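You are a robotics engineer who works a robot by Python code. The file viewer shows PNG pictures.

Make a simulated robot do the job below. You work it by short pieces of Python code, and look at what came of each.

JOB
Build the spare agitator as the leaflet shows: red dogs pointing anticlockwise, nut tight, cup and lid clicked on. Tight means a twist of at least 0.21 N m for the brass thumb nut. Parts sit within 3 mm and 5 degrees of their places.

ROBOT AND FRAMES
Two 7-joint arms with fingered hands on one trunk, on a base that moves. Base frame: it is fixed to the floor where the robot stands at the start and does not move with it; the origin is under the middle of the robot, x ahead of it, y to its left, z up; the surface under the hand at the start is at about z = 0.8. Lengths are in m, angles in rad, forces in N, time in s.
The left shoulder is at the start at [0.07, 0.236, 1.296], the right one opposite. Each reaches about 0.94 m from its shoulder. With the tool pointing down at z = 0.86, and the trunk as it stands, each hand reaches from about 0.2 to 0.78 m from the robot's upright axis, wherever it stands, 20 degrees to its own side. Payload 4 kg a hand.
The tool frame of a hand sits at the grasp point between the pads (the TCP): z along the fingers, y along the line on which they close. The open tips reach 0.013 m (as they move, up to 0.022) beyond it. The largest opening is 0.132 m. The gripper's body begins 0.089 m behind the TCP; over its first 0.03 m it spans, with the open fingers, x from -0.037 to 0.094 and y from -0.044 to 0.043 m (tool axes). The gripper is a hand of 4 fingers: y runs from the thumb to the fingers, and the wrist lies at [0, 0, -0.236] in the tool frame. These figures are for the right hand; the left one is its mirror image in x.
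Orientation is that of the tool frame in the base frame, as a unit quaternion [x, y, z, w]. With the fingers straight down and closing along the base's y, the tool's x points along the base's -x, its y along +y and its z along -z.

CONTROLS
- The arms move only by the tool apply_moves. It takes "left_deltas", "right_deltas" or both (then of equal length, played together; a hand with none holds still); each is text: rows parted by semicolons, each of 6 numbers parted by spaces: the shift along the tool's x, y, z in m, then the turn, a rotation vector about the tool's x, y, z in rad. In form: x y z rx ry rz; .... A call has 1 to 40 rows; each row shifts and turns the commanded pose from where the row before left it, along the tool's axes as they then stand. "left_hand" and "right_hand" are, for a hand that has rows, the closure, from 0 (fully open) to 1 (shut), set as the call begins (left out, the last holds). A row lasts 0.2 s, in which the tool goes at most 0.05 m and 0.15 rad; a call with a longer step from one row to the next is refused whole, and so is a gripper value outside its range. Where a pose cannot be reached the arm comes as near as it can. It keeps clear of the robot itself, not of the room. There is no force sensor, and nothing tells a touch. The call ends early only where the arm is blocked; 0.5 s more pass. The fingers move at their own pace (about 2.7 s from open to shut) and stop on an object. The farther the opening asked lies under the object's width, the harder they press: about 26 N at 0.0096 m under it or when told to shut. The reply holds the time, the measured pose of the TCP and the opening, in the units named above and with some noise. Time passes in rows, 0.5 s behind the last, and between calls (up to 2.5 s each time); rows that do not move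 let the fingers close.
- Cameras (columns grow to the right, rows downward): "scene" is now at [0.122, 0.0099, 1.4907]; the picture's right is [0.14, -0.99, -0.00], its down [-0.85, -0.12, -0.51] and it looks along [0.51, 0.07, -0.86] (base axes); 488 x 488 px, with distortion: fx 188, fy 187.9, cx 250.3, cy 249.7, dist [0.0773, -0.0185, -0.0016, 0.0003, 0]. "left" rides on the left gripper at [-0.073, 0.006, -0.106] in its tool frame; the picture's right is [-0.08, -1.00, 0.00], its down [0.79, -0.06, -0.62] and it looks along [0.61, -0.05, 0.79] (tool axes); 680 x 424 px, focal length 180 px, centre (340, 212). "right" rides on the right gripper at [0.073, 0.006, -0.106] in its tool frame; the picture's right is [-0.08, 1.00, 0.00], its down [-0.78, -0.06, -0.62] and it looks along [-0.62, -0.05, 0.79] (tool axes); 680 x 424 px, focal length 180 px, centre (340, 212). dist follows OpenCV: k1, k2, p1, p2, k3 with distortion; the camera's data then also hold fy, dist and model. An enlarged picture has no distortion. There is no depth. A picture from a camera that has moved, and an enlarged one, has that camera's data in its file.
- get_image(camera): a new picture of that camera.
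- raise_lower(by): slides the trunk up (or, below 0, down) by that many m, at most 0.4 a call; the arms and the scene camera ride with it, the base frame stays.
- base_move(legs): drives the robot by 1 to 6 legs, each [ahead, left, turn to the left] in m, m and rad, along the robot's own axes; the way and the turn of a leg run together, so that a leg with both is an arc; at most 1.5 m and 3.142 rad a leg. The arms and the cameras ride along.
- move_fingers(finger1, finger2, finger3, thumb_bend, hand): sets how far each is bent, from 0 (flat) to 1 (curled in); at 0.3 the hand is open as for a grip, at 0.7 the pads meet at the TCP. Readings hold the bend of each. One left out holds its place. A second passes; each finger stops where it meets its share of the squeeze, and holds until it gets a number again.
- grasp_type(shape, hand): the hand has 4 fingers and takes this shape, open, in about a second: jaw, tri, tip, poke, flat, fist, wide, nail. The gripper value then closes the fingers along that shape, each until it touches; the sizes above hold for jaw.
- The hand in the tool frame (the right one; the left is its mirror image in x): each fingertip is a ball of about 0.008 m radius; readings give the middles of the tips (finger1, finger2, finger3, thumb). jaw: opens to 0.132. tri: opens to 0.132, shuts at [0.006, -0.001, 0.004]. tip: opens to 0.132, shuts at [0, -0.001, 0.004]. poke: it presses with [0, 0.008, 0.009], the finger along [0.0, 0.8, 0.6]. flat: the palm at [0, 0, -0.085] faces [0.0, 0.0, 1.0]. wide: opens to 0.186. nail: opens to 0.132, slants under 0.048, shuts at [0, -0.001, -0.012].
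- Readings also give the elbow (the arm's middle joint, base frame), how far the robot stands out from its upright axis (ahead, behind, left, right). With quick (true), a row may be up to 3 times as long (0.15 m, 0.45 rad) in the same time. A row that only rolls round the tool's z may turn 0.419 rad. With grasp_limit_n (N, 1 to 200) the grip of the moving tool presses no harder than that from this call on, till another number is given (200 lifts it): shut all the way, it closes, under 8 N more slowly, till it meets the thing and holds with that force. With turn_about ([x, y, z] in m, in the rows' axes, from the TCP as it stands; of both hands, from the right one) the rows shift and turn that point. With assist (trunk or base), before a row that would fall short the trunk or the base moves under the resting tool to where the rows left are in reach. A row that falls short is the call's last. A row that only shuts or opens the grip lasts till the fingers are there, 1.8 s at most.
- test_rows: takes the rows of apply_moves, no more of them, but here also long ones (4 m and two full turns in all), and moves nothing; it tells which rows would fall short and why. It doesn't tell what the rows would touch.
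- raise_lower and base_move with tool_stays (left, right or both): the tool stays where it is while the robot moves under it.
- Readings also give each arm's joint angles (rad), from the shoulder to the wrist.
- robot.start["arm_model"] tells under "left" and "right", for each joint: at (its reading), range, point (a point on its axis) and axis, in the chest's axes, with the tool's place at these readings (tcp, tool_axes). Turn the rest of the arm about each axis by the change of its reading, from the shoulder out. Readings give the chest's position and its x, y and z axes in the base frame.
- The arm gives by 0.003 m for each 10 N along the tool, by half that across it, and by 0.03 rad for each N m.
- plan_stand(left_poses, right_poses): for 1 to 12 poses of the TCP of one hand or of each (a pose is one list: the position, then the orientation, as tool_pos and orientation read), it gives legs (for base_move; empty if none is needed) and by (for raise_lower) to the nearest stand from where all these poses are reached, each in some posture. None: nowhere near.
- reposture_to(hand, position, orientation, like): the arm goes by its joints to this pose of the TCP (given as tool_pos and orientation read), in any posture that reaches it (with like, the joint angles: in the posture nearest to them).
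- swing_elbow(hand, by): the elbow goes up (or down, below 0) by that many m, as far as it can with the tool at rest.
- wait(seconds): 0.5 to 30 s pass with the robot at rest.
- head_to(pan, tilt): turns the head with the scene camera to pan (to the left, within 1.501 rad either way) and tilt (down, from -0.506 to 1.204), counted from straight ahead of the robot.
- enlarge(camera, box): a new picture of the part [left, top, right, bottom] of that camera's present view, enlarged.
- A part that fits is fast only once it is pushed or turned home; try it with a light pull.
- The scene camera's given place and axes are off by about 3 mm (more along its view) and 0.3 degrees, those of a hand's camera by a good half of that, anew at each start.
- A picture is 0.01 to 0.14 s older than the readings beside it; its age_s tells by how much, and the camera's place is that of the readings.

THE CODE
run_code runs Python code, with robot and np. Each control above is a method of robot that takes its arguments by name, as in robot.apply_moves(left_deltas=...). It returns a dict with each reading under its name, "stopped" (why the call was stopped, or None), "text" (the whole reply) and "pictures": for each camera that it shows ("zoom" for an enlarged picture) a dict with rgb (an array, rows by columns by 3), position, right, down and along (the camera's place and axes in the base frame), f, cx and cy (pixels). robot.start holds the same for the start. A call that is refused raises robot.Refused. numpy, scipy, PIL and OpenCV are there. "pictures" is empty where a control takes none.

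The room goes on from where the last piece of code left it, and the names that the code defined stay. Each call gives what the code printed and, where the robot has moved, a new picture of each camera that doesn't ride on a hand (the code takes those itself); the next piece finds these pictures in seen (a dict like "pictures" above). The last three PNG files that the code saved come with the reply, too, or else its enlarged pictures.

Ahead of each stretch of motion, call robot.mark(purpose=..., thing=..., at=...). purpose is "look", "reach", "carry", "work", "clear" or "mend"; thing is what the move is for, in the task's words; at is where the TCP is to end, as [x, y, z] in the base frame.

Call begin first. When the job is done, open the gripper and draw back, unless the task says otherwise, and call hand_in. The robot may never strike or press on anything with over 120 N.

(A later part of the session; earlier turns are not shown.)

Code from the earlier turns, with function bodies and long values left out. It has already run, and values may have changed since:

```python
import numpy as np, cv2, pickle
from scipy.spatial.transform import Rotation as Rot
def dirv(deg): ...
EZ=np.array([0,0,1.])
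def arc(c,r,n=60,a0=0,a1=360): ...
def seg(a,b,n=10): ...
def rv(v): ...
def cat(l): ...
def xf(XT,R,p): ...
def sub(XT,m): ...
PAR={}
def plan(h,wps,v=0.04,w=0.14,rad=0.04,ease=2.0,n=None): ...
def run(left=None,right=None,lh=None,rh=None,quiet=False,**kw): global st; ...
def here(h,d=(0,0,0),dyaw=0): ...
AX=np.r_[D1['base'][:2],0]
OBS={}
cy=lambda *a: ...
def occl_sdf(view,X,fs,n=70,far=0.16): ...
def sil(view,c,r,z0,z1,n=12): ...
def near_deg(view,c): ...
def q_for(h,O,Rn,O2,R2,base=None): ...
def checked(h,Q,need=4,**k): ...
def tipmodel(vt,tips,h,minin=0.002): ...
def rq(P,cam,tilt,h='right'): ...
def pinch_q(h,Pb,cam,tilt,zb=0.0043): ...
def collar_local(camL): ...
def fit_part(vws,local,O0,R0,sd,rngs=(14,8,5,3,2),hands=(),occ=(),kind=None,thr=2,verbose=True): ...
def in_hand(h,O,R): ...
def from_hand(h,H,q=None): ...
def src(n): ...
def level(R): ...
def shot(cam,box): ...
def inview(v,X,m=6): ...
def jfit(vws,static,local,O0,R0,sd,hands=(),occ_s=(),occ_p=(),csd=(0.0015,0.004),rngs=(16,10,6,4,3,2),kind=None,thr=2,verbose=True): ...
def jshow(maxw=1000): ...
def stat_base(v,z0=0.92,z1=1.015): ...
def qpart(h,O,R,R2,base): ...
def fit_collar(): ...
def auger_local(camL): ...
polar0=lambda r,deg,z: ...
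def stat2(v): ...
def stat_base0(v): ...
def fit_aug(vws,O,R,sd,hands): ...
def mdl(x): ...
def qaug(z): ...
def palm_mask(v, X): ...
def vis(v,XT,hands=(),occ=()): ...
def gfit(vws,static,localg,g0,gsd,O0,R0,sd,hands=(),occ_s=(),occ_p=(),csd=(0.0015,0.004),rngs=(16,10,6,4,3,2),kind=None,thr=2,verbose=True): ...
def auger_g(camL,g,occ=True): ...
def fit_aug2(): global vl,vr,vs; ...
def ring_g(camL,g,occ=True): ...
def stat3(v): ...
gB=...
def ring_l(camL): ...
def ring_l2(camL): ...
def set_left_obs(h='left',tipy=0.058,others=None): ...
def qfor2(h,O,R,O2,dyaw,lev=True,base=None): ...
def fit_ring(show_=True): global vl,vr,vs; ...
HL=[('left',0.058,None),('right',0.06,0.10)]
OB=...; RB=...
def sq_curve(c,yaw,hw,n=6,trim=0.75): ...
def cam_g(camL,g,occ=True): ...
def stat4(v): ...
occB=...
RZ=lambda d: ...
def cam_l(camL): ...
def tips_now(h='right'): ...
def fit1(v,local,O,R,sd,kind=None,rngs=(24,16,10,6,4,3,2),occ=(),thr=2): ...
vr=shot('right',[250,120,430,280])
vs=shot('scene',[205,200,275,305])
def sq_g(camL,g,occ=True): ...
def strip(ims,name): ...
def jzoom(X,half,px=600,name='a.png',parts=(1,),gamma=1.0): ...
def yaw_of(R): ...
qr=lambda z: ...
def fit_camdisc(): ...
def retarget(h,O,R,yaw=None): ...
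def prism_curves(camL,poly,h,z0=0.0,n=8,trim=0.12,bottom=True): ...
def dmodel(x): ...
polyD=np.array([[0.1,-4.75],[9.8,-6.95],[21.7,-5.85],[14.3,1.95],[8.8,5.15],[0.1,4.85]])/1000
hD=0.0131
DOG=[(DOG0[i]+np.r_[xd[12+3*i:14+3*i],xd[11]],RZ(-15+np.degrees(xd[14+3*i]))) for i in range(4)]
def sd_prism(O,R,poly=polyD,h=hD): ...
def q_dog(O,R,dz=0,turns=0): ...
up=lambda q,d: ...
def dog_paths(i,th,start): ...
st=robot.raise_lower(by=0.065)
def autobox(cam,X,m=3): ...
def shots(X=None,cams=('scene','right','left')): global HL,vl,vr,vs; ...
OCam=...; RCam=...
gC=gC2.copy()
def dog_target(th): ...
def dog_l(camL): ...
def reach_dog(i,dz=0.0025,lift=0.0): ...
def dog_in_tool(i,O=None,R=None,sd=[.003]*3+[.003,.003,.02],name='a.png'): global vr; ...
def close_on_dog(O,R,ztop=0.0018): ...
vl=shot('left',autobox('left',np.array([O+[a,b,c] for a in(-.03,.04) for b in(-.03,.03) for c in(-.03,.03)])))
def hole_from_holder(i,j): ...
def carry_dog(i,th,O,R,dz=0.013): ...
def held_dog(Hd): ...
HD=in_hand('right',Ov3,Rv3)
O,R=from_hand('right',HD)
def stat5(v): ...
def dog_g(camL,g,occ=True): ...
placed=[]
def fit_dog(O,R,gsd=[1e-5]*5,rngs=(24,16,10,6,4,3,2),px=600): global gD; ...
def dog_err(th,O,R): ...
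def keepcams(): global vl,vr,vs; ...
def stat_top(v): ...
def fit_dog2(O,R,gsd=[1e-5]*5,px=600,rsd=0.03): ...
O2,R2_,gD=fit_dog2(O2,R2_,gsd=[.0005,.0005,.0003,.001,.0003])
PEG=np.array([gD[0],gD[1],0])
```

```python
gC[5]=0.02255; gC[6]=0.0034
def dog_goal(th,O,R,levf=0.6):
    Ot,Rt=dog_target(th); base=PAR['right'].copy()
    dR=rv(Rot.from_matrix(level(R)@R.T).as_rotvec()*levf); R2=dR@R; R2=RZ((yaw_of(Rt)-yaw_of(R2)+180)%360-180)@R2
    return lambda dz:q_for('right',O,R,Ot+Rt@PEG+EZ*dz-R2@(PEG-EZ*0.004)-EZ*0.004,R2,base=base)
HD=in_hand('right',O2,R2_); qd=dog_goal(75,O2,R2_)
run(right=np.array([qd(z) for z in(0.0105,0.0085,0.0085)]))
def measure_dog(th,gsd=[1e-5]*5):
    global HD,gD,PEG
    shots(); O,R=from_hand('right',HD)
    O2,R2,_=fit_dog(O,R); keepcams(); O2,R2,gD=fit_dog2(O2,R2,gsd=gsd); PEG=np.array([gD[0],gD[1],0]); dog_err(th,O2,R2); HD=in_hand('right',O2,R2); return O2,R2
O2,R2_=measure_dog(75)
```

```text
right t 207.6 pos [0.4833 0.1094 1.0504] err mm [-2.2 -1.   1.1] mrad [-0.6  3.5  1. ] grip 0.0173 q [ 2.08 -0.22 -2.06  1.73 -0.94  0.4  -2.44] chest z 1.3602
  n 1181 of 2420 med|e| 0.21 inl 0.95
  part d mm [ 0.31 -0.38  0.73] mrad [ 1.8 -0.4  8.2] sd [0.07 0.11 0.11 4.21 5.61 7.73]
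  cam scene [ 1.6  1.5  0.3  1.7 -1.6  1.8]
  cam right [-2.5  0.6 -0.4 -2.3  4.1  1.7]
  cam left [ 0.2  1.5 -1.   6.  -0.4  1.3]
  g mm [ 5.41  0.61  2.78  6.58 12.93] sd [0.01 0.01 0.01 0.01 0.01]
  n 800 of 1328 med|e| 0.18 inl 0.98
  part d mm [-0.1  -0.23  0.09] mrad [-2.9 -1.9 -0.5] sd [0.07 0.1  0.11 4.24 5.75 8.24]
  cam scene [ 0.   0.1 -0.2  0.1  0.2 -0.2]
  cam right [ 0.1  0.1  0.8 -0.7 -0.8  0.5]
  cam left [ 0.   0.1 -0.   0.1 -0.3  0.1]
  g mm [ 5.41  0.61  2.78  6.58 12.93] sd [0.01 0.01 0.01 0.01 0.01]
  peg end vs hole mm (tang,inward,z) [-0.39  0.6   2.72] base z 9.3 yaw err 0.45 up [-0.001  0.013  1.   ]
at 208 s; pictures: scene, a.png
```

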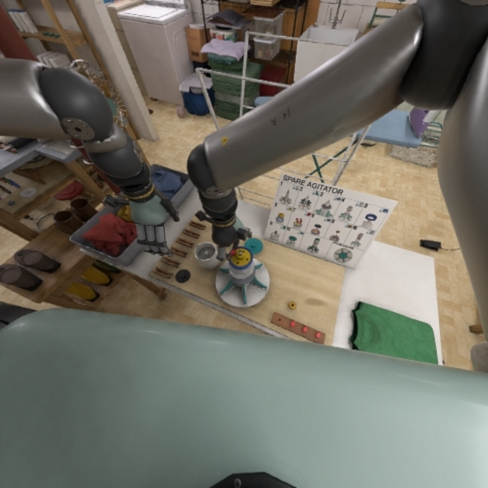

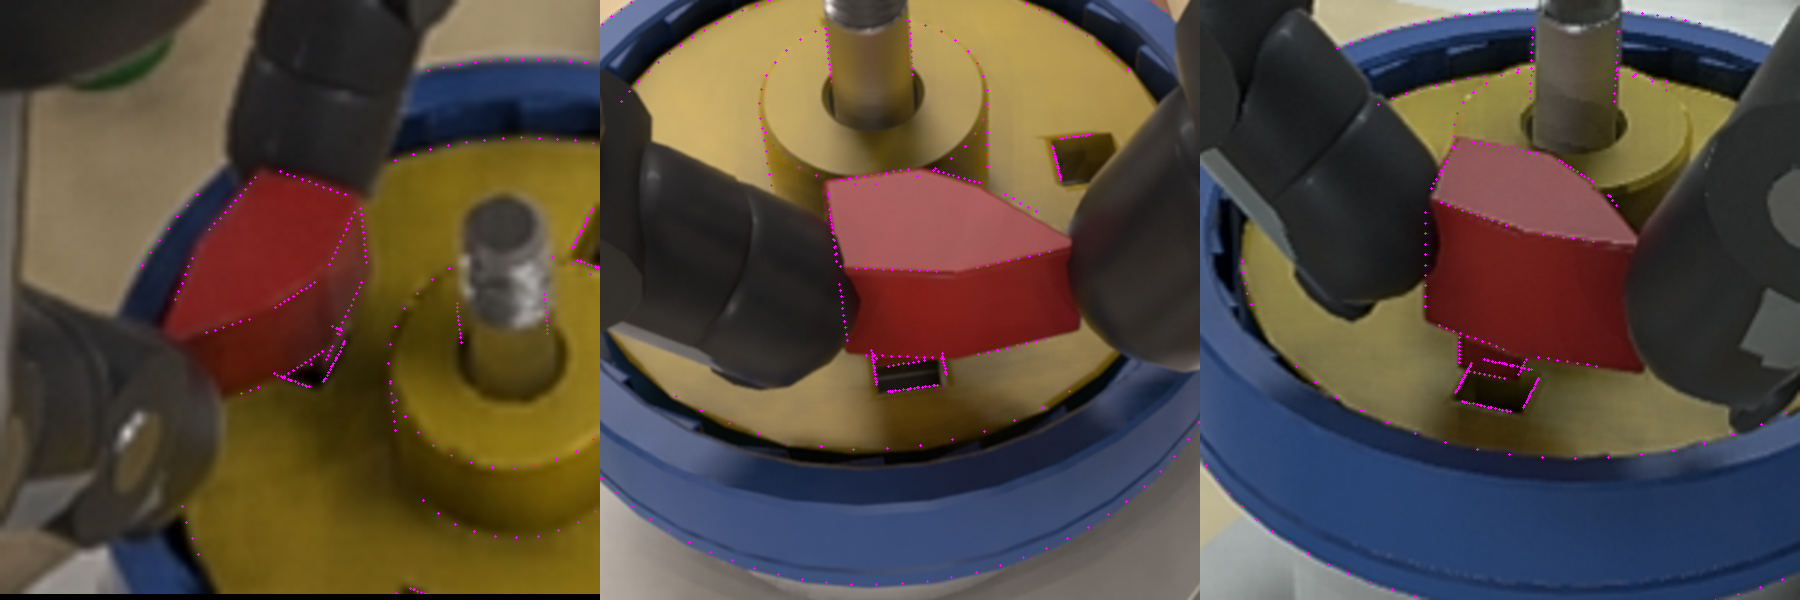

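```python
PEG=np.array([0.0055,0.0003,0]); qd=dog_goal(75,O2,R2_)
run(right=np.array([qd(z) for z in(0.008,0.0065,0.005,0.0032,0.0032)])); print(st['right_fingertips'])
O2,R2_=measure_dog(75)
```

```text
right t 208.6 pos [0.4843 0.111  1.0453] err mm [-1.   0.1  2.1] mrad [ 0.1  1.4 -1.2] grip 0.0173 q [ 2.06 -0.24 -2.07  1.71 -0.95  0.41 -2.43] chest z 1.3602
[[0.0231, 0.0842, 0.0014], [0.0001, 0.016, 0.0042], [-0.0241, 0.079, 0.0028], [-0.0005, -0.0188, 0.003]]
  n 1172 of 2378 med|e| 0.21 inl 0.94
  part d mm [0.9  1.18 0.19] mrad [12.1 -8.6 -1.7] sd [0.09 0.11 0.12 5.3  7.1  8.95]
  cam scene [ 2.1  1.3 -0.   1.5 -1.8  1.9]
  cam right [-1.8 -0.1 -0.9 -2.7  1.4  5.6]
  cam left [ 0.8  1.  -0.5  4.8 -1.4  0.8]
  g mm [ 5.41  0.61  2.78  6.58 12.93] sd [0.01 0.01 0.01 0.01 0.01]
  n 697 of 1191 med|e| 0.17 inl 0.99
  part d mm [-0.2  -0.17  0.14] mrad [-1.   5.7  0.2] sd [0.09 0.12 0.12 5.16 6.9  8.13]
  cam scene [ 0.1  0.  -0.3 -0.   0.1 -0.2]
  cam right [ 0.   0.3  0.6  0.7 -0.2 -0.4]
  cam left [-0.1  0.6  1.   0.4 -0.5 -0.1]
  g mm [ 5.41  0.61  2.78  6.58 12.93] sd [0.01 0.01 0.01 0.01 0.01]
  peg end vs hole mm (tang,inward,z) [-0.52 -0.91 -3.06] base z 3.51 yaw err -0.09 up [-0.     0.017  1.   ]
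at 209 s; pictures: scene, a.png
```

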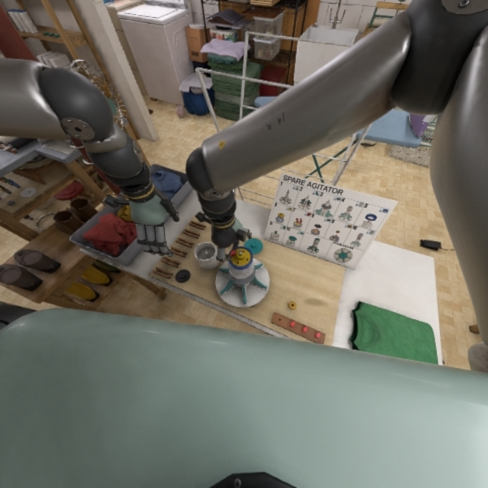

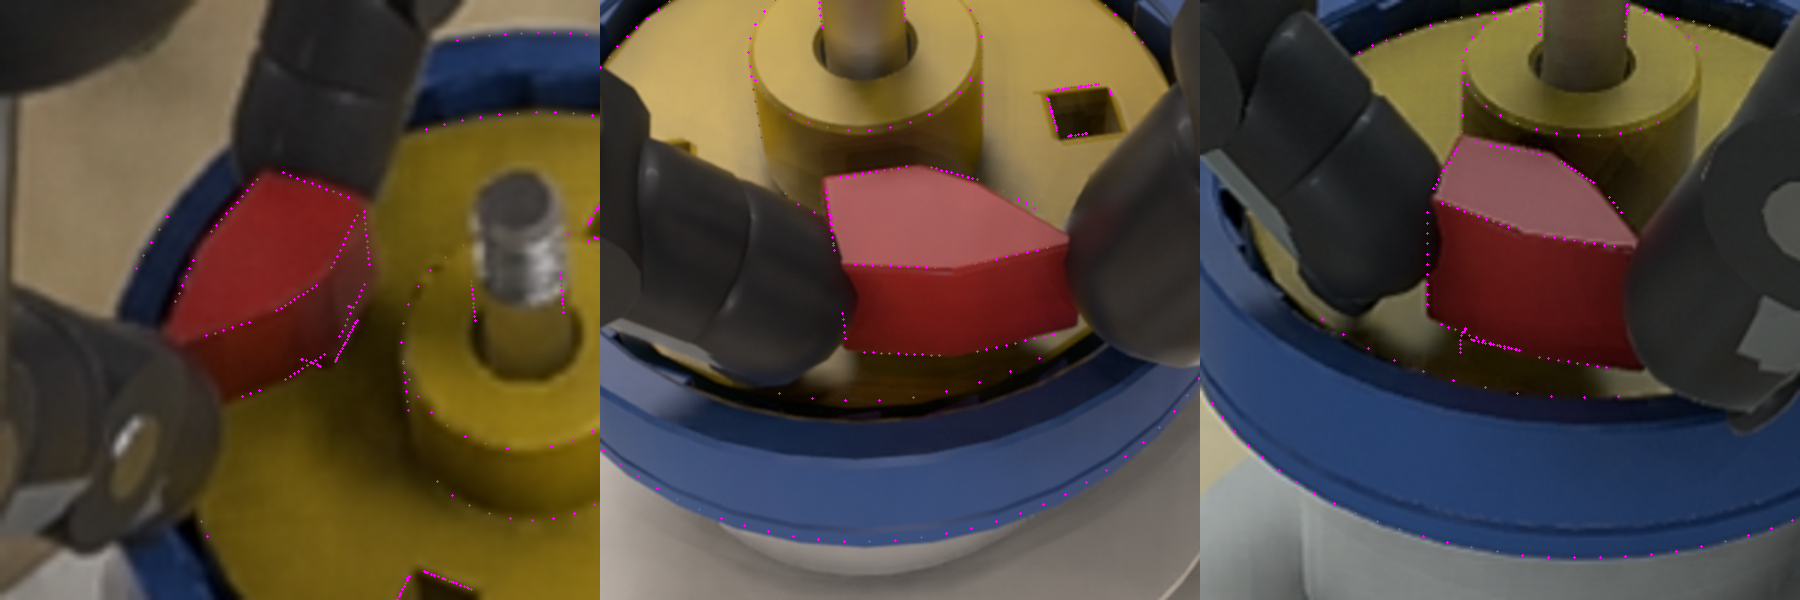

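```python
PEG=np.array([0.0055,0.0005,0]); qd=dog_goal(75,O2,R2_,levf=0.3)
run(right=np.array([qd(z) for z in(0.0018,0.0005,0.0005)])); print(st['right_fingertips'])
O2,R2_=measure_dog(75)
```

```text
right t 209.3 pos [0.4819 0.1108 1.0444] err mm [-2.8  0.7  4.3] mrad [ 6.2 -1.4 -2.8] grip 0.0174 q [ 2.06 -0.24 -2.07  1.71 -0.94  0.4  -2.43] chest z 1.3603
[[0.0231, 0.0842, 0.0014], [0.0001, 0.016, 0.0042], [-0.0241, 0.079, 0.0028], [-0.0005, -0.0188, 0.003]]
  n 1069 of 2350 med|e| 0.25 inl 0.89
  part d mm [0.04 0.74 1.82] mrad [-15.4   7.6  -0.2] sd [0.11 0.11 0.13 5.41 8.64 9.03]
  cam scene [0.8 1.3 0.4 0.8 0.5 6.1]
  cam right [-2.1  1.8 -2.2  5.8 -0.4  4.5]
  cam left [ 0.5  0.5 -0.5  4.1 -1.5  0.9]
  g mm [ 5.41  0.61  2.78  6.58 12.93] sd [0.01 0.01 0.01 0.01 0.01]
  n 526 of 1186 med|e| 0.26 inl 0.94
  part d mm [-0.16 -0.08  0.07] mrad [2.8 1.  3.2] sd [0.12 0.12 0.15 5.46 8.47 8.26]
  cam scene [-0.1  0.1  0.3 -0.6 -0.1  1.6]
  cam right [-0.1  0.2 -0.2 -0.1 -0.  -0.2]
  cam left [-0.1  0.1 -0.  -0.3 -0.1 -0.2]
  g mm [ 5.41  0.61  2.78  6.58 12.93] sd [0.01 0.01 0.01 0.01 0.01]
  peg end vs hole mm (tang,inward,z) [ 0.23 -0.4  -4.15] base z 2.43 yaw err 0.17 up [-0.005 -0.003  1.   ]
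at 209 s; pictures: scene, a.png
```

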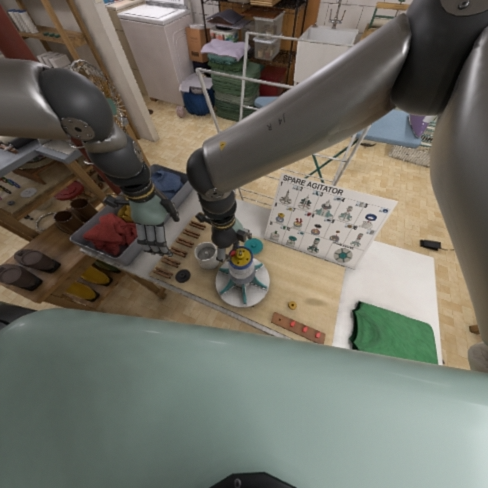

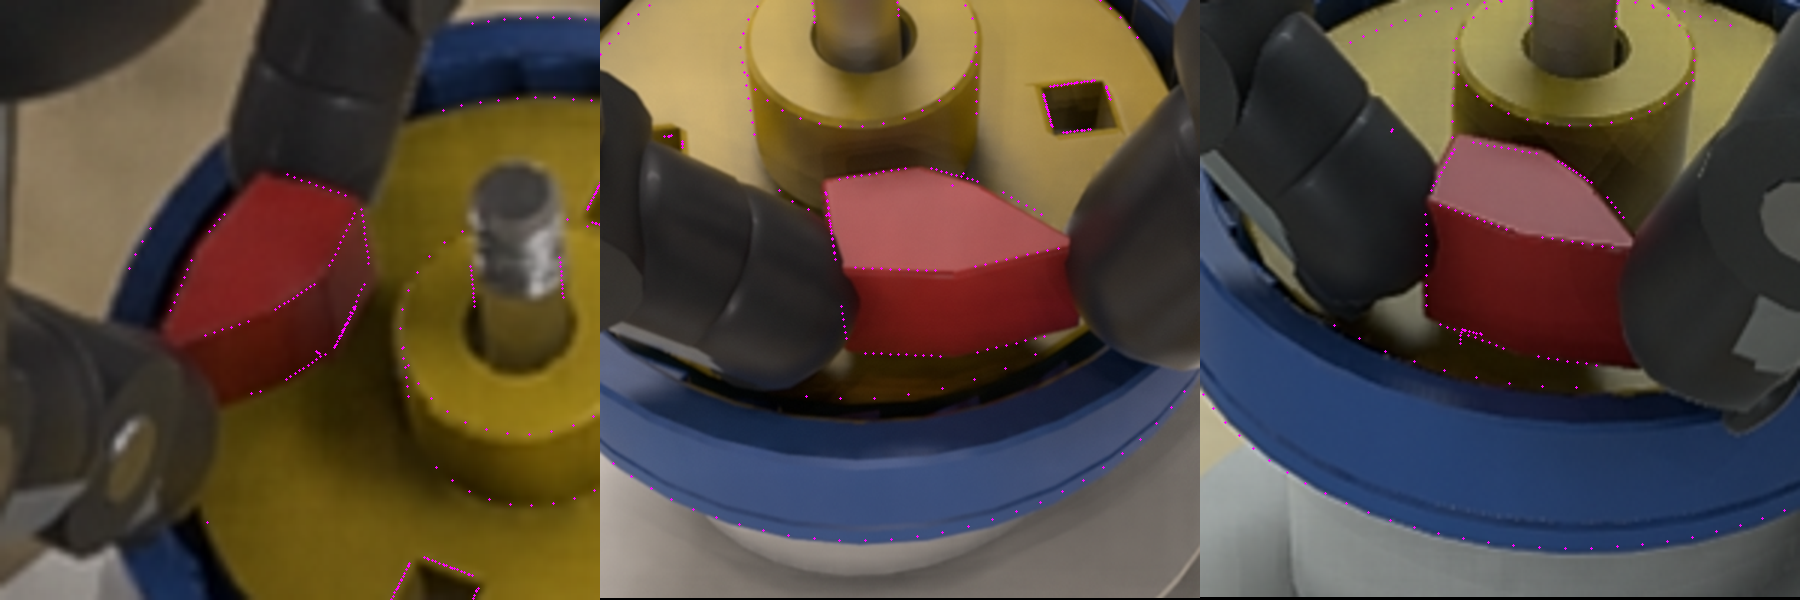

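```python
robot.mark(purpose='clear',thing='red dog',at=[float(x) for x in PAR['right'][:3]+EZ*0.03])
q=up(PAR['right'],0.0024)
run(right=np.array([q,q,q,q]),rh=0.775); print(st['right_fingertips'])
def fit_top(dogs=()):
    """ring, cam and placed dogs against the fixed base"""
    global OB,RB,OCam,RCam
    def stat_low(v):
        S=stat4(v); return sub(S,(S[0][:,2]<1.012)|(S[0][:,2]>1.04))
    od=[sd_prism(*p) for p in dogs]
    OB,RB,_=gfit([vs,vr,vl],stat_low,ring_g,gB,[1e-5]*4,OB,RB,[.002]*3+[.03,.03,1e-4],hands=HL,occ_s=occB+od,occ_p=[cy(OCam[:2],0.032,1.021,1.029),OBS['camhub'],OBS['stud']]+od,rngs=(20,12,8,5,3,2),verbose=False); keepcams()
    print('ring',((OB-AX)*1000).round(2),RB[:,2].round(4))
    OCam,RCam,_=gfit([vs,vr,vl],stat_low,cam_g,gC,[1e-5]*7,OCam,RCam,[.002]*3+[.03,.03,.03],hands=HL,occ_s=occB+od,occ_p=[OBS['stud'],OBS['blue']]+od,rngs=(12,8,5,3,2),csd=(0.0004,0.001),verbose=False); keepcams()
    print('cam',((OCam-AX)*1000).round(2),RCam[:,2].round(4),'yaw',round(yaw_of(RCam),2))
shots(); Ot,Rt=dog_target(75); fit_top([(Ot,Rt)])
O2,R2_,_=fit_dog(Ot+EZ*0.001,Rt); keepcams(); O2,R2_,_=fit_dog2(O2,R2_,rsd=0.08); dog_err(75,O2,R2_)
```

```text
right t 210.6 pos [0.4818 0.1105 1.0432] err mm [-2.9  0.4  0.7] mrad [-3.4  1.7 -2.8] grip 0.0351 q [ 2.06 -0.24 -2.07  1.71 -0.95  0.41 -2.43] chest z 1.3602
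[[0.023, 0.0951, -0.0071], [0.0001, 0.0228, 0.0051], [-0.0236, 0.0976, -0.0079], [0.0002, -0.0285, 0.0033]]
ring [   0.05    0.13 1016.32] [0.0015 0.0003 1.    ]
cam [   0.4    -0.69 1020.78] [ 0.002  -0.0009  1.    ] yaw -14.4
  n 1333 of 2461 med|e| 0.17 inl 0.98
  part d mm [ 1.32 -1.24 -0.57] mrad [ 12.5 -13.3 -11. ] sd [0.06 0.1  0.1  7.36 6.59 6.03]
  cam scene [ 0.4 -0.2  0.  -0.2 -0.6 -0.4]
  cam right [ 0.  -0.1 -0.2 -0.5 -0.1  0.1]
  cam left [ 0.2  0.   0.1  0.1 -0.5  0.3]
  g mm [ 5.41  0.61  2.78  6.58 12.93] sd [0.01 0.01 0.01 0.01 0.01]
  n 837 of 1356 med|e| 0.16 inl 0.99
  part d mm [0.13 0.2  0.15] mrad [ 7.1 -9.5  7.6] sd [0.11 0.11 0.13 8.37 8.46 7.03]
  cam scene [ 0.1 -0.  -0.2  0.  -0.1  0.1]
  cam right [-0.1  0.1 -0.1  0.6  0.3  0.5]
  cam left [-0.1  0.  -0.1  0.   0.3  0.3]
  g mm [ 5.41  0.61  2.78  6.58 12.93] sd [0.01 0.01 0.01 0.01 0.01]
  peg end vs hole mm (tang,inward,z) [-1.32  0.45 -6.1 ] base z 0.48 yaw err -0.56 up [0.017 0.025 1.   ]
at 211 s; pictures: scene, a.png
```

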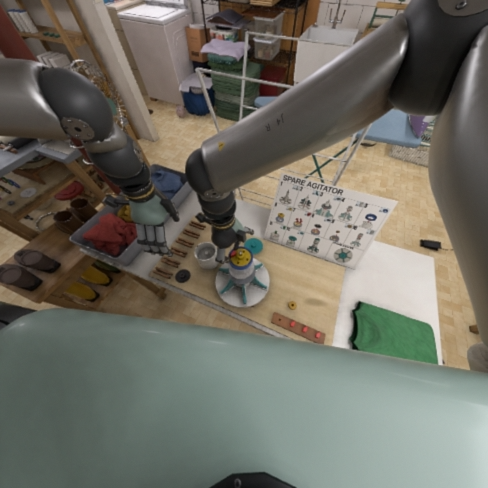

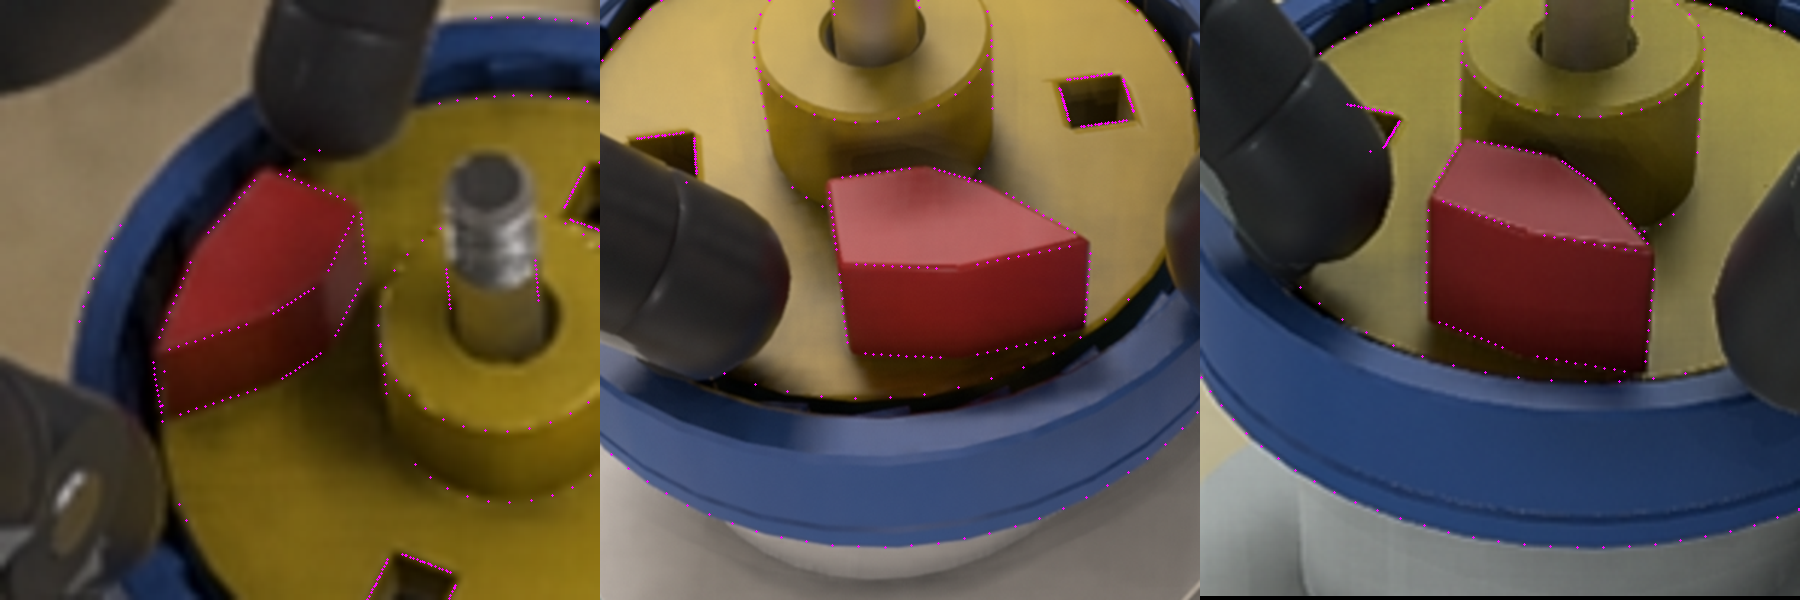

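```python
placed.append((O2.copy(),R2_.copy())); OBS['pdog0']=sd_prism(O2,R2_)
PEG=np.array([0.0059,0.0003,0]); gD[0]=0.0057; gD[1]=0.0004
def reach_dog(i,dz=0.0008):
    qg=q_dog(*DOG[i],dz=dz); q0=PAR['right'].copy(); s=up(q0,0.05); s[3]+=np.clip(qg[3]-q0[3],-8,8)
    w=up(qg,0.055); w[:2]+=[0.004,0.008]; w[3]+=np.clip(q0[3]-qg[3],-6,6)
    m=s+(qg-s)*0.45; m[2]=s[2]-0.006
    return plan('right',[up(q0,0.022),s,m,w,qg],v=0.045,w=0.148,rad=0.02),qg
Q,qg=reach_dog(1); print(len(Q)); checked('right',Q[1:],need=2.5,tipy=0.0236,others=0.10,top=6)
robot.mark(purpose='reach',thing='red dog',at=[float(x) for x in qg[:3]])
run(right=np.vstack([Q,Q[-1:]])); print(st['right_fingertips'])
Ov,Rv=dog_in_tool(1)
```

```text
25
  clear: [(np.float64(3.4), 'holder', 'row23', '[0, 24, 5]'), (np.float64(4.2), 'dog1', 'row23', '[0, -25, 4]'), (np.float64(12.2), 'board', 'row23', '[0, -25, 4]'), (np.float64(16.2), 'stud', 'row2', '[0, 24, 5]'), (np.float64(21.9), 'nut', 'row23', '[0, -26, -1]'), (np.float64(30.1), 'pdog0', 'row0', '[0, -25, 4]')]
right t 216.8 pos [ 0.3403 -0.1245  0.8375] err mm [-2.5  1.1  2. ] mrad [-5.9  5.5  1.9] grip 0.0296 q [ 1.36  0.41 -2.24  2.2  -1.04 -0.58  0.49] chest z 1.3634
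[[0.023, 0.1021, -0.0123], [0.0006, 0.0222, 0.0041], [-0.0235, 0.1026, -0.0136], [0.0002, -0.0252, 0.0041]]
  n 84 of 110 med|e| 0.25 inl 0.93
  d mm [-0.58 -0.74  0.43] mrad [-0.5 -0.7  1.3]
  tool mm: pinch pt [0.88 0.28 4.66] tip top [  0.88 -10.58   1.95] blunt top [-0.05 11.35  1.97] up [-0.     0.001 -1.   ]
at 217 s; pictures: scene, a.png
```

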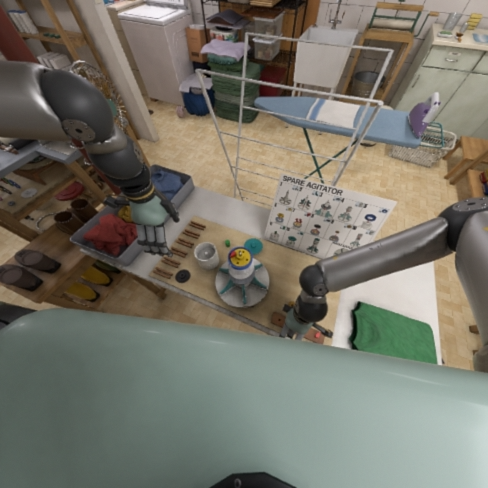

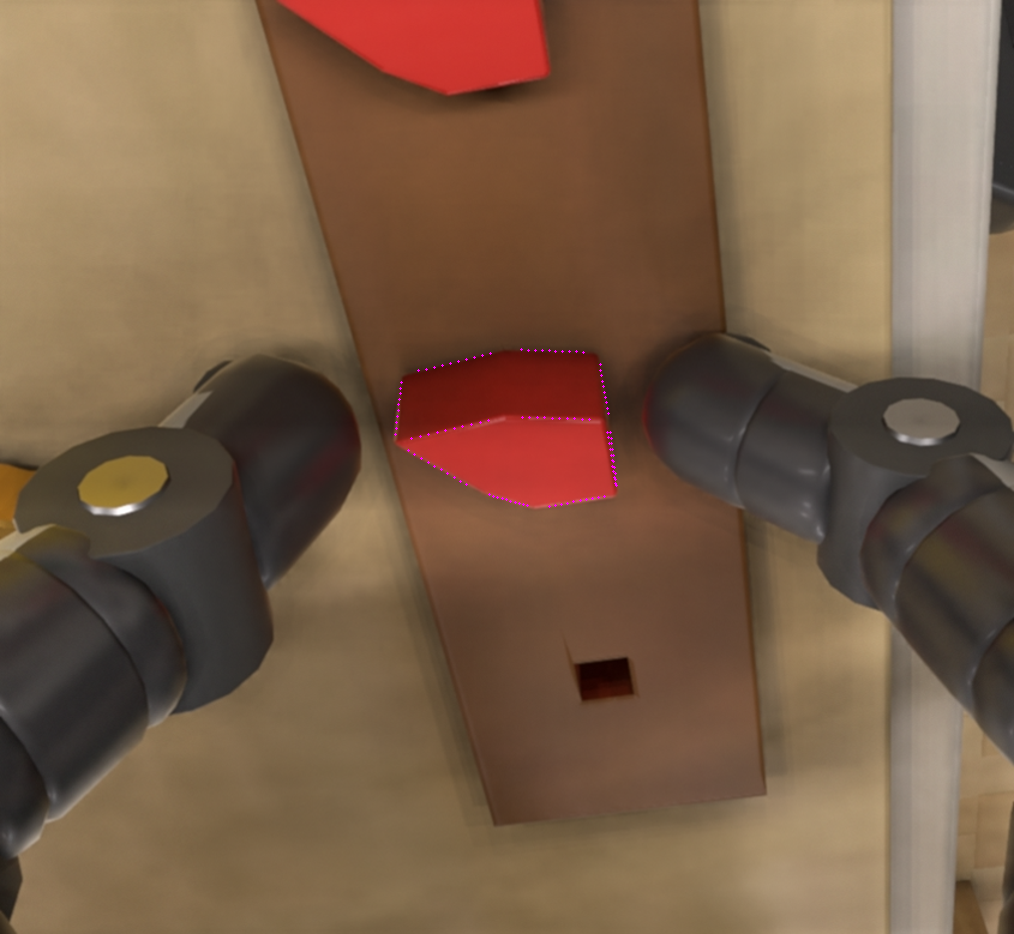

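```python
close_on_dog(Ov,Rv,ztop=0.0022)
Ov2,Rv2=dog_in_tool(1,Ov,Rv,sd=[.002]*3+[.03,.03,.05])
```

```text
shift tool mm [ 0.78  0.88 -0.24]
right t 217.7 pos [ 0.3393 -0.1266  0.8368] err mm [-2.4 -0.6  1.1] mrad [-5.9  5.5  1.9] grip 0.0296 q [ 1.36  0.41 -2.24  2.21 -1.04 -0.58  0.5 ] chest z 1.3634
right t 219.0 pos [ 0.3394 -0.1268  0.8367] err mm [-2.3 -0.8  1. ] mrad [-5.9  5.5  1.9] grip 0.0195 q [ 1.36  0.41 -2.24  2.21 -1.04 -0.58  0.5 ] chest z 1.3634
[[0.0227, 0.0954, -0.0062], [-0.0003, 0.0159, 0.0052], [-0.0232, 0.0953, -0.0055], [-0.0005, -0.0197, 0.0035]] [0.08, 0.65, 0.09, 0.64]
  n 59 of 76 med|e| 0.19 inl 0.97
  d mm [-0.7   0.02  0.52] mrad [ -9.5 -10.2 -33.7]
  tool mm: pinch pt [0.65 0.32 4.22] tip top [  1.01 -10.5    1.37] blunt top [-0.67 11.38  1.68] up [-0.006  0.014 -1.   ]
at 219 s; pictures: scene, a.png
```

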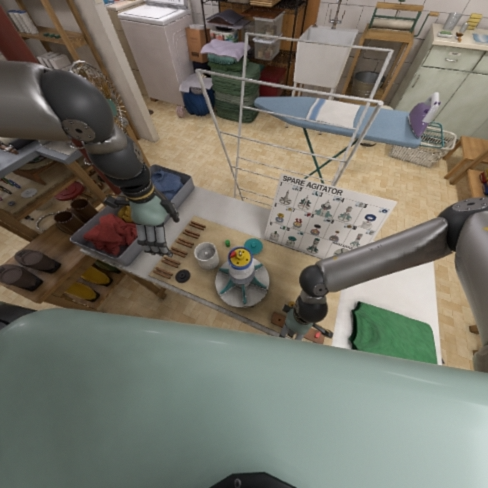

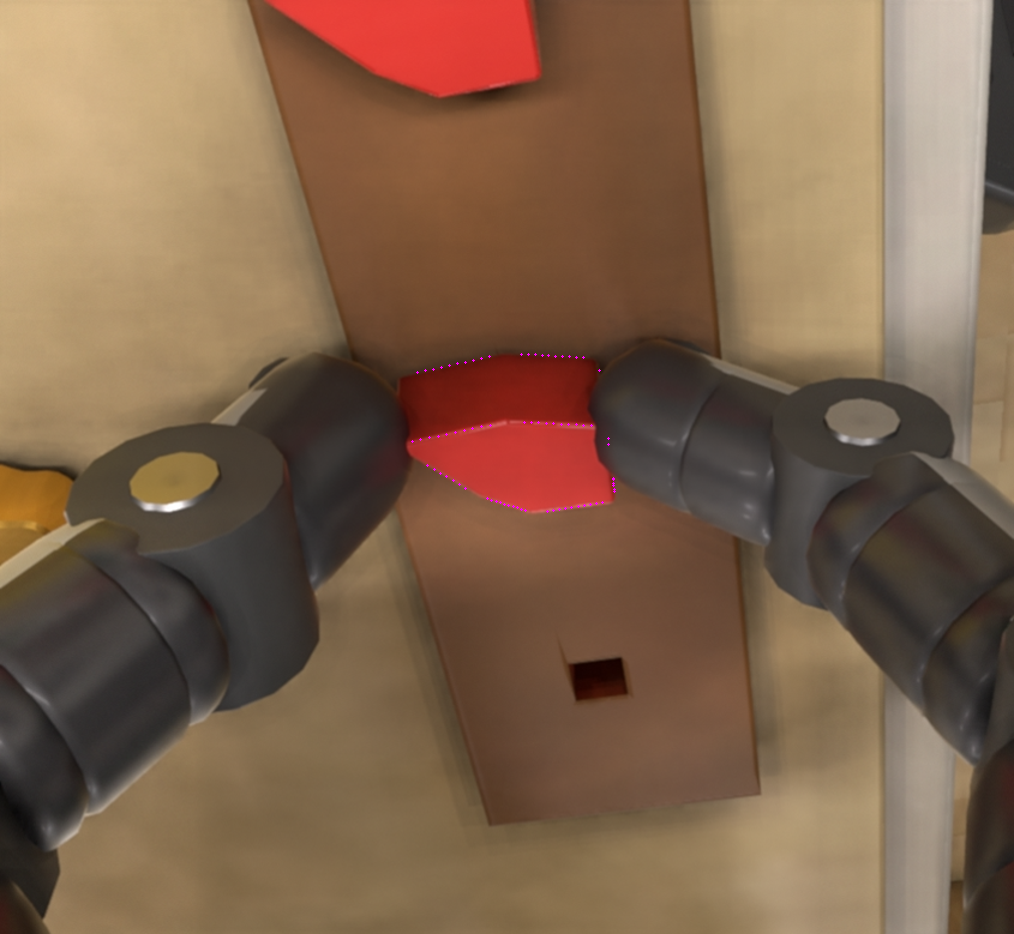

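```python
def go_dog(i,th,O,R,dz=0.0105):
    global HD
    OBS.pop('dog%d'%i,None); HD=in_hand('right',O,R)
    Ot,Rt=dog_target(th); dy=(yaw_of(Rt)-yaw_of(R)+135)%360-135
    qq=lambda d:qfor2('right',O,R,Ot+EZ*d,dy)
    q0=PAR['right'].copy(); qe=qq(dz); first=np.array([up(q0,0.003),up(q0,0.010)])
    hgt=0.03 if th in(345,255) else 0.035
    qh=qq(hgt); m=q0+(qh-q0)*0.7; m[2]=qh[2]+0.002; w=q0+(qh-q0)*0.06; w[2]=q0[2]+0.05; qh[3]=qe[3]-(qe[3]-q0[3])*0.02
    PAR['right']=first[-1].copy(); Q=np.vstack([first,plan('right',[w,m,qh,qe],v=0.042,w=0.148,rad=0.025,ease=1.5)]); PAR['right']=q0
    print(len(Q)); checked('right',Q[2:],need=3,tipy=0.018,others=0.08,held=held_dog(HD),top=6)
    robot.mark(purpose='carry',thing='red dog',at=[float(x) for x in qq(0.003)[:3]])
    run(right=np.vstack([Q,Q[-1:]])); print(st['right_fingertips'])
go_dog(1,345,Ov2,Rv2)
O2,R2_=measure_dog(345)
```

```text
15
  clear: [(np.float64(3.7), 'cam', 'row12', 'held'), (np.float64(5.5), 'camhub', 'row11.5', 'held'), (np.float64(6.8), 'stud', 'row10', '[0, -19, 4]'), (np.float64(8.1), 'blue', 'row12', 'held'), (np.float64(11.5), 'shaft', 'row12', 'held'), (np.float64(12.3), 'pdog0', 'row12', '[0, -19, 4]')]
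right t 222.5 pos [0.5057 0.0826 1.0518] err mm [-1.8  1.5  0.5] mrad [ 1.3 -1.8  3.3] grip 0.0192 q [ 1.9  -0.06 -1.91  1.72 -1.17  0.28 -1.04] chest z 1.3591
[[0.0232, 0.078, 0.0033], [-0.0003, 0.0159, 0.0052], [-0.0237, 0.0769, 0.0041], [-0.0005, -0.0197, 0.0035]]
  n 1274 of 2400 med|e| 0.21 inl 0.97
  part d mm [ 0.61  2.78 -0.76] mrad [-16.3 -16.5  -5.5] sd [ 0.07  0.12  0.1  10.67  5.33  7.43]
  cam scene [ 0.8 -0.4  0.1 -0.5 -0.8  0.5]
  cam right [-2.7 -0.2  0.7 -1.7 -0.7 -0.7]
  cam left [ 1.2  1.6 -0.4  5.7 -2.2  0.8]
  g mm [ 5.7   0.4   2.78  6.58 12.93] sd [0.01 0.01 0.01 0.01 0.01]
  n 838 of 1376 med|e| 0.18 inl 0.98
  part d mm [-0.13  0.21 -0.13] mrad [18.5  5.6 -7.8] sd [ 0.07  0.13  0.11 10.9   5.73  7.32]
  cam scene [-0.  -0.1  0.2 -0.1  0.1 -0.5]
  cam right [-0.  -0.   0.4 -0.5  0.3  0.2]
  cam left [ 0.   0.2  0.4  0.2 -0.5 -0.9]
  g mm [ 5.7   0.4   2.78  6.58 12.93] sd [0.01 0.01 0.01 0.01 0.01]
  peg end vs hole mm (tang,inward,z) [3.08 1.68 3.05] base z 9.62 yaw err -0.77 up [-0.008  0.007  1.   ]
at 223 s; pictures: scene, a.png
```

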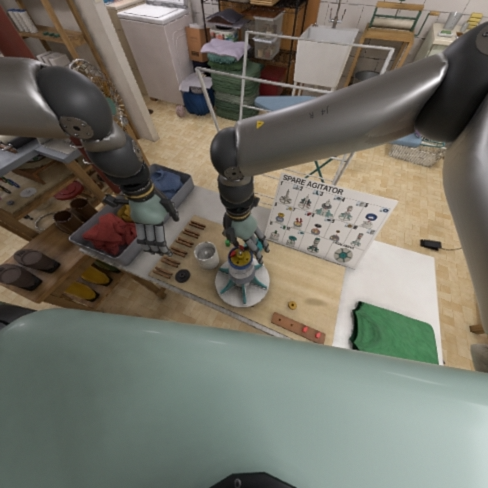

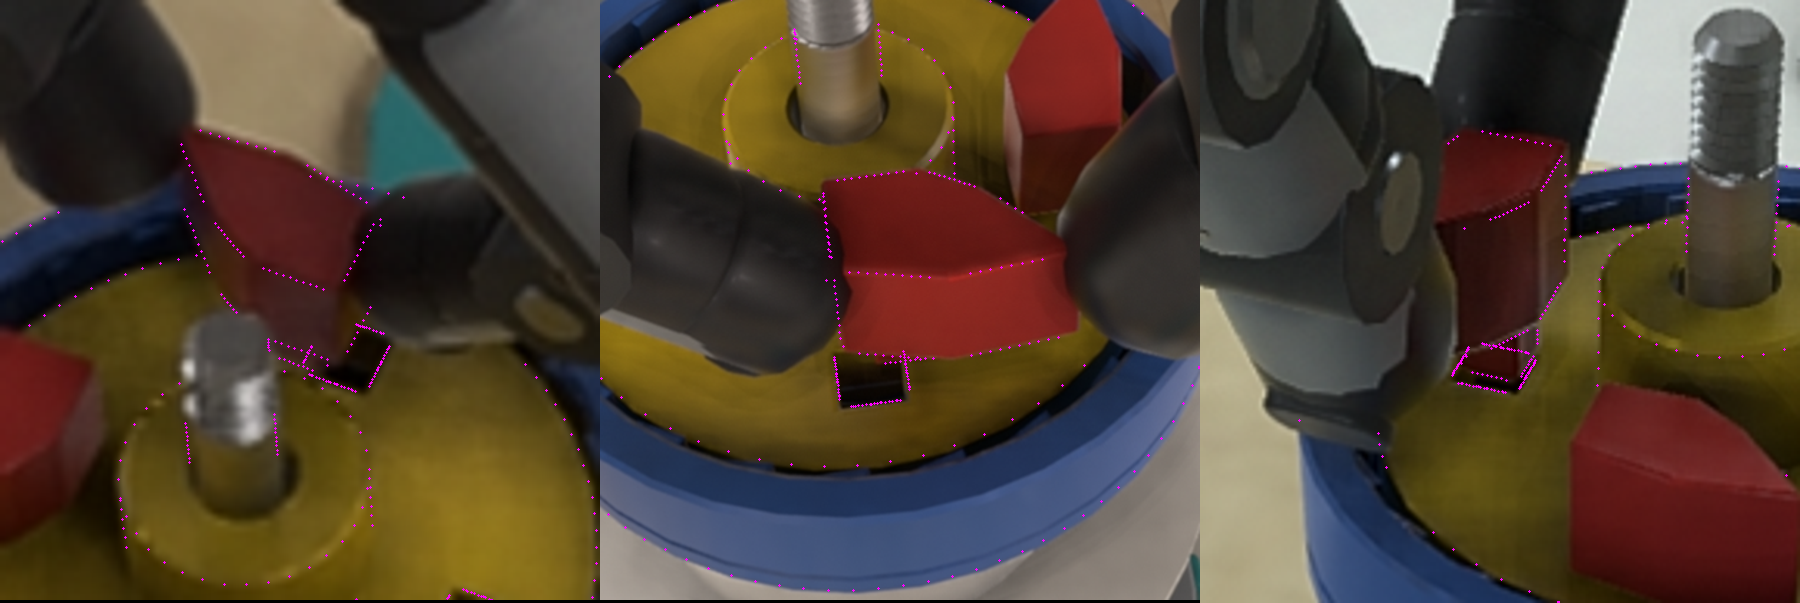

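```python
gD[0]=0.0058; PEG=np.array([0.0058,0.0004,0])
qd=dog_goal(345,O2,R2_)
run(right=np.array([qd(z) for z in(0.0088,0.008,0.008)]))
O2,R2_=measure_dog(345)
```

```text
right t 223.8 pos [0.5061 0.0783 1.05  ] err mm [-2.3  0.5  0.3] mrad [ 2.1  1.5 -2.2] grip 0.0192 q [ 1.9  -0.05 -1.92  1.72 -1.17  0.29 -1.06] chest z 1.3584
  n 1222 of 2414 med|e| 0.20 inl 0.96
  part d mm [-0.42 -0.67  0.25] mrad [19.  -7.8 -7.6] sd [0.07 0.09 0.08 7.76 4.35 7.59]
  cam scene [ 1.3 -0.2  0.1 -0.3 -1.3  0.1]
  cam right [-1.5 -0.4  0.6 -5.5 -2.7  2.8]
  cam left [ 1.1  1.2 -0.6  5.5 -1.9  1. ]
  g mm [ 5.8   0.4   2.78  6.58 12.93] sd [0.01 0.01 0.01 0.01 0.01]
  n 799 of 1345 med|e| 0.18 inl 0.98
  part d mm [-0.18  0.18  0.03] mrad [ 8.1  7.7 -6.7] sd [0.08 0.1  0.08 7.77 4.48 7.37]
  cam scene [-0.  -0.1  0.1 -0.1  0.1 -0.8]
  cam right [-0.  -0.1  0.3 -0.9  0.3  0.2]
  cam left [-0.   0.1 -0.   0.3  0.1 -0.3]
  g mm [ 5.8   0.4   2.78  6.58 12.93] sd [0.01 0.01 0.01 0.01 0.01]
  peg end vs hole mm (tang,inward,z) [-0.44  0.43  1.86] base z 8.44 yaw err -0.83 up [-0.029 -0.004  1.   ]
at 224 s; pictures: scene, a.png
```

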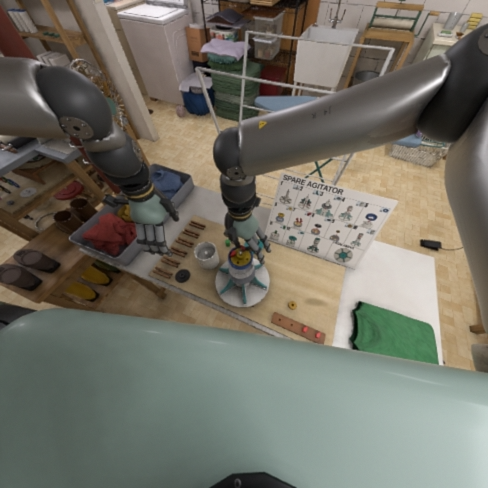

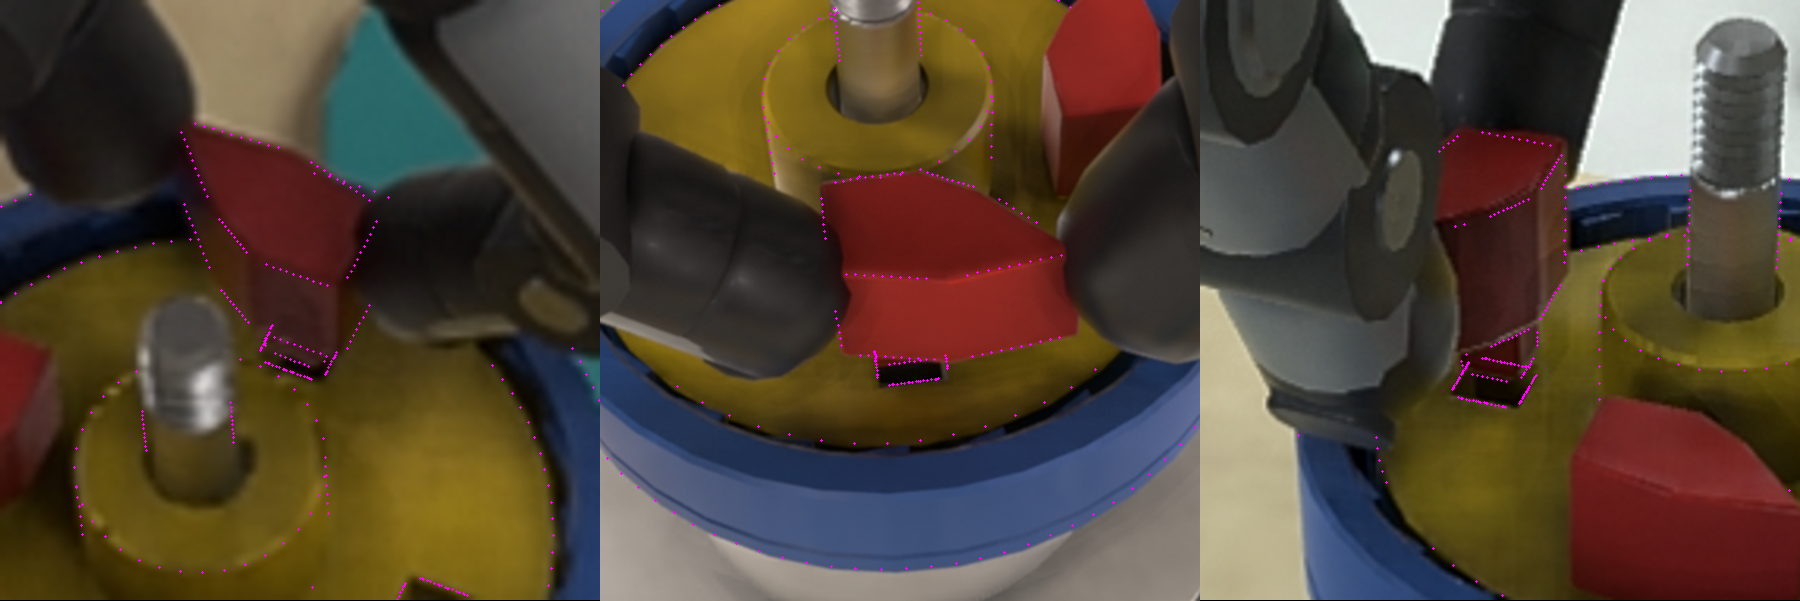

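```python
def insert_dog(th,O,R,zend=0.003,k=0.7):
    Ot,Rt=dog_target(th); pb=O+R@(PEG-EZ*0.005)-(Ot+Rt@PEG); z0=(O+R@PEG-Ot)[2]
    q=here('right',-k*np.r_[pb[:2],0]); zs=[z for z in(0.0072,0.0058,0.0043) if z<z0-0.0005]+[zend,zend]
    run(right=np.array([up(q,z-z0) for z in zs])); print(st['right_fingertips'])
insert_dog(345,O2,R2_)
O2,R2_=measure_dog(345)
```

```text
right t 225.0 pos [0.5064 0.0772 1.0446] err mm [-2.3 -0.8  0.4] mrad [ 2.1  1.5 -2.2] grip 0.0192 q [ 1.9  -0.06 -1.94  1.72 -1.15  0.29 -1.06] chest z 1.3627
[[0.0232, 0.078, 0.0033], [-0.0003, 0.0159, 0.0052], [-0.0237, 0.0769, 0.0041], [-0.0005, -0.0197, 0.0035]]
  n 1170 of 2310 med|e| 0.20 inl 0.97
  part d mm [-0.06 -0.94  0.64] mrad [-11.2 -11.9 -12.2] sd [ 0.08  0.14  0.1  10.5   5.37  7.2 ]
  cam scene [ 1.4 -0.9 -0.1 -1.1 -1.1  0.4]
  cam right [-1.   0.2  1.4 -1.5 -2.5  3.5]
  cam left [ 1.2  1.3 -0.7  5.2 -2.4  0.5]
  g mm [ 5.8   0.4   2.78  6.58 12.93] sd [0.01 0.01 0.01 0.01 0.01]
  n 696 of 1220 med|e| 0.21 inl 0.98
  part d mm [ 0.02 -0.01  0.08] mrad [ 6.8 -0.9 -4.9] sd [ 0.09  0.15  0.12 10.13  5.75  6.97]
  cam scene [ 0.  -0.   0.1 -0.   0.1 -1.4]
  cam right [-0.  -0.   0.1 -0.2  0.1  0.4]
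  cam left [-0.1  0.2 -0.1  0.4 -0.1 -1.1]
  g mm [ 5.8   0.4   2.78  6.58 12.93] sd [0.01 0.01 0.01 0.01 0.01]
  peg end vs hole mm (tang,inward,z) [-1.03 -0.25 -2.87] base z 3.71 yaw err -1.8 up [-0.028  0.01   1.   ]
at 225 s; pictures: scene, a.png
```

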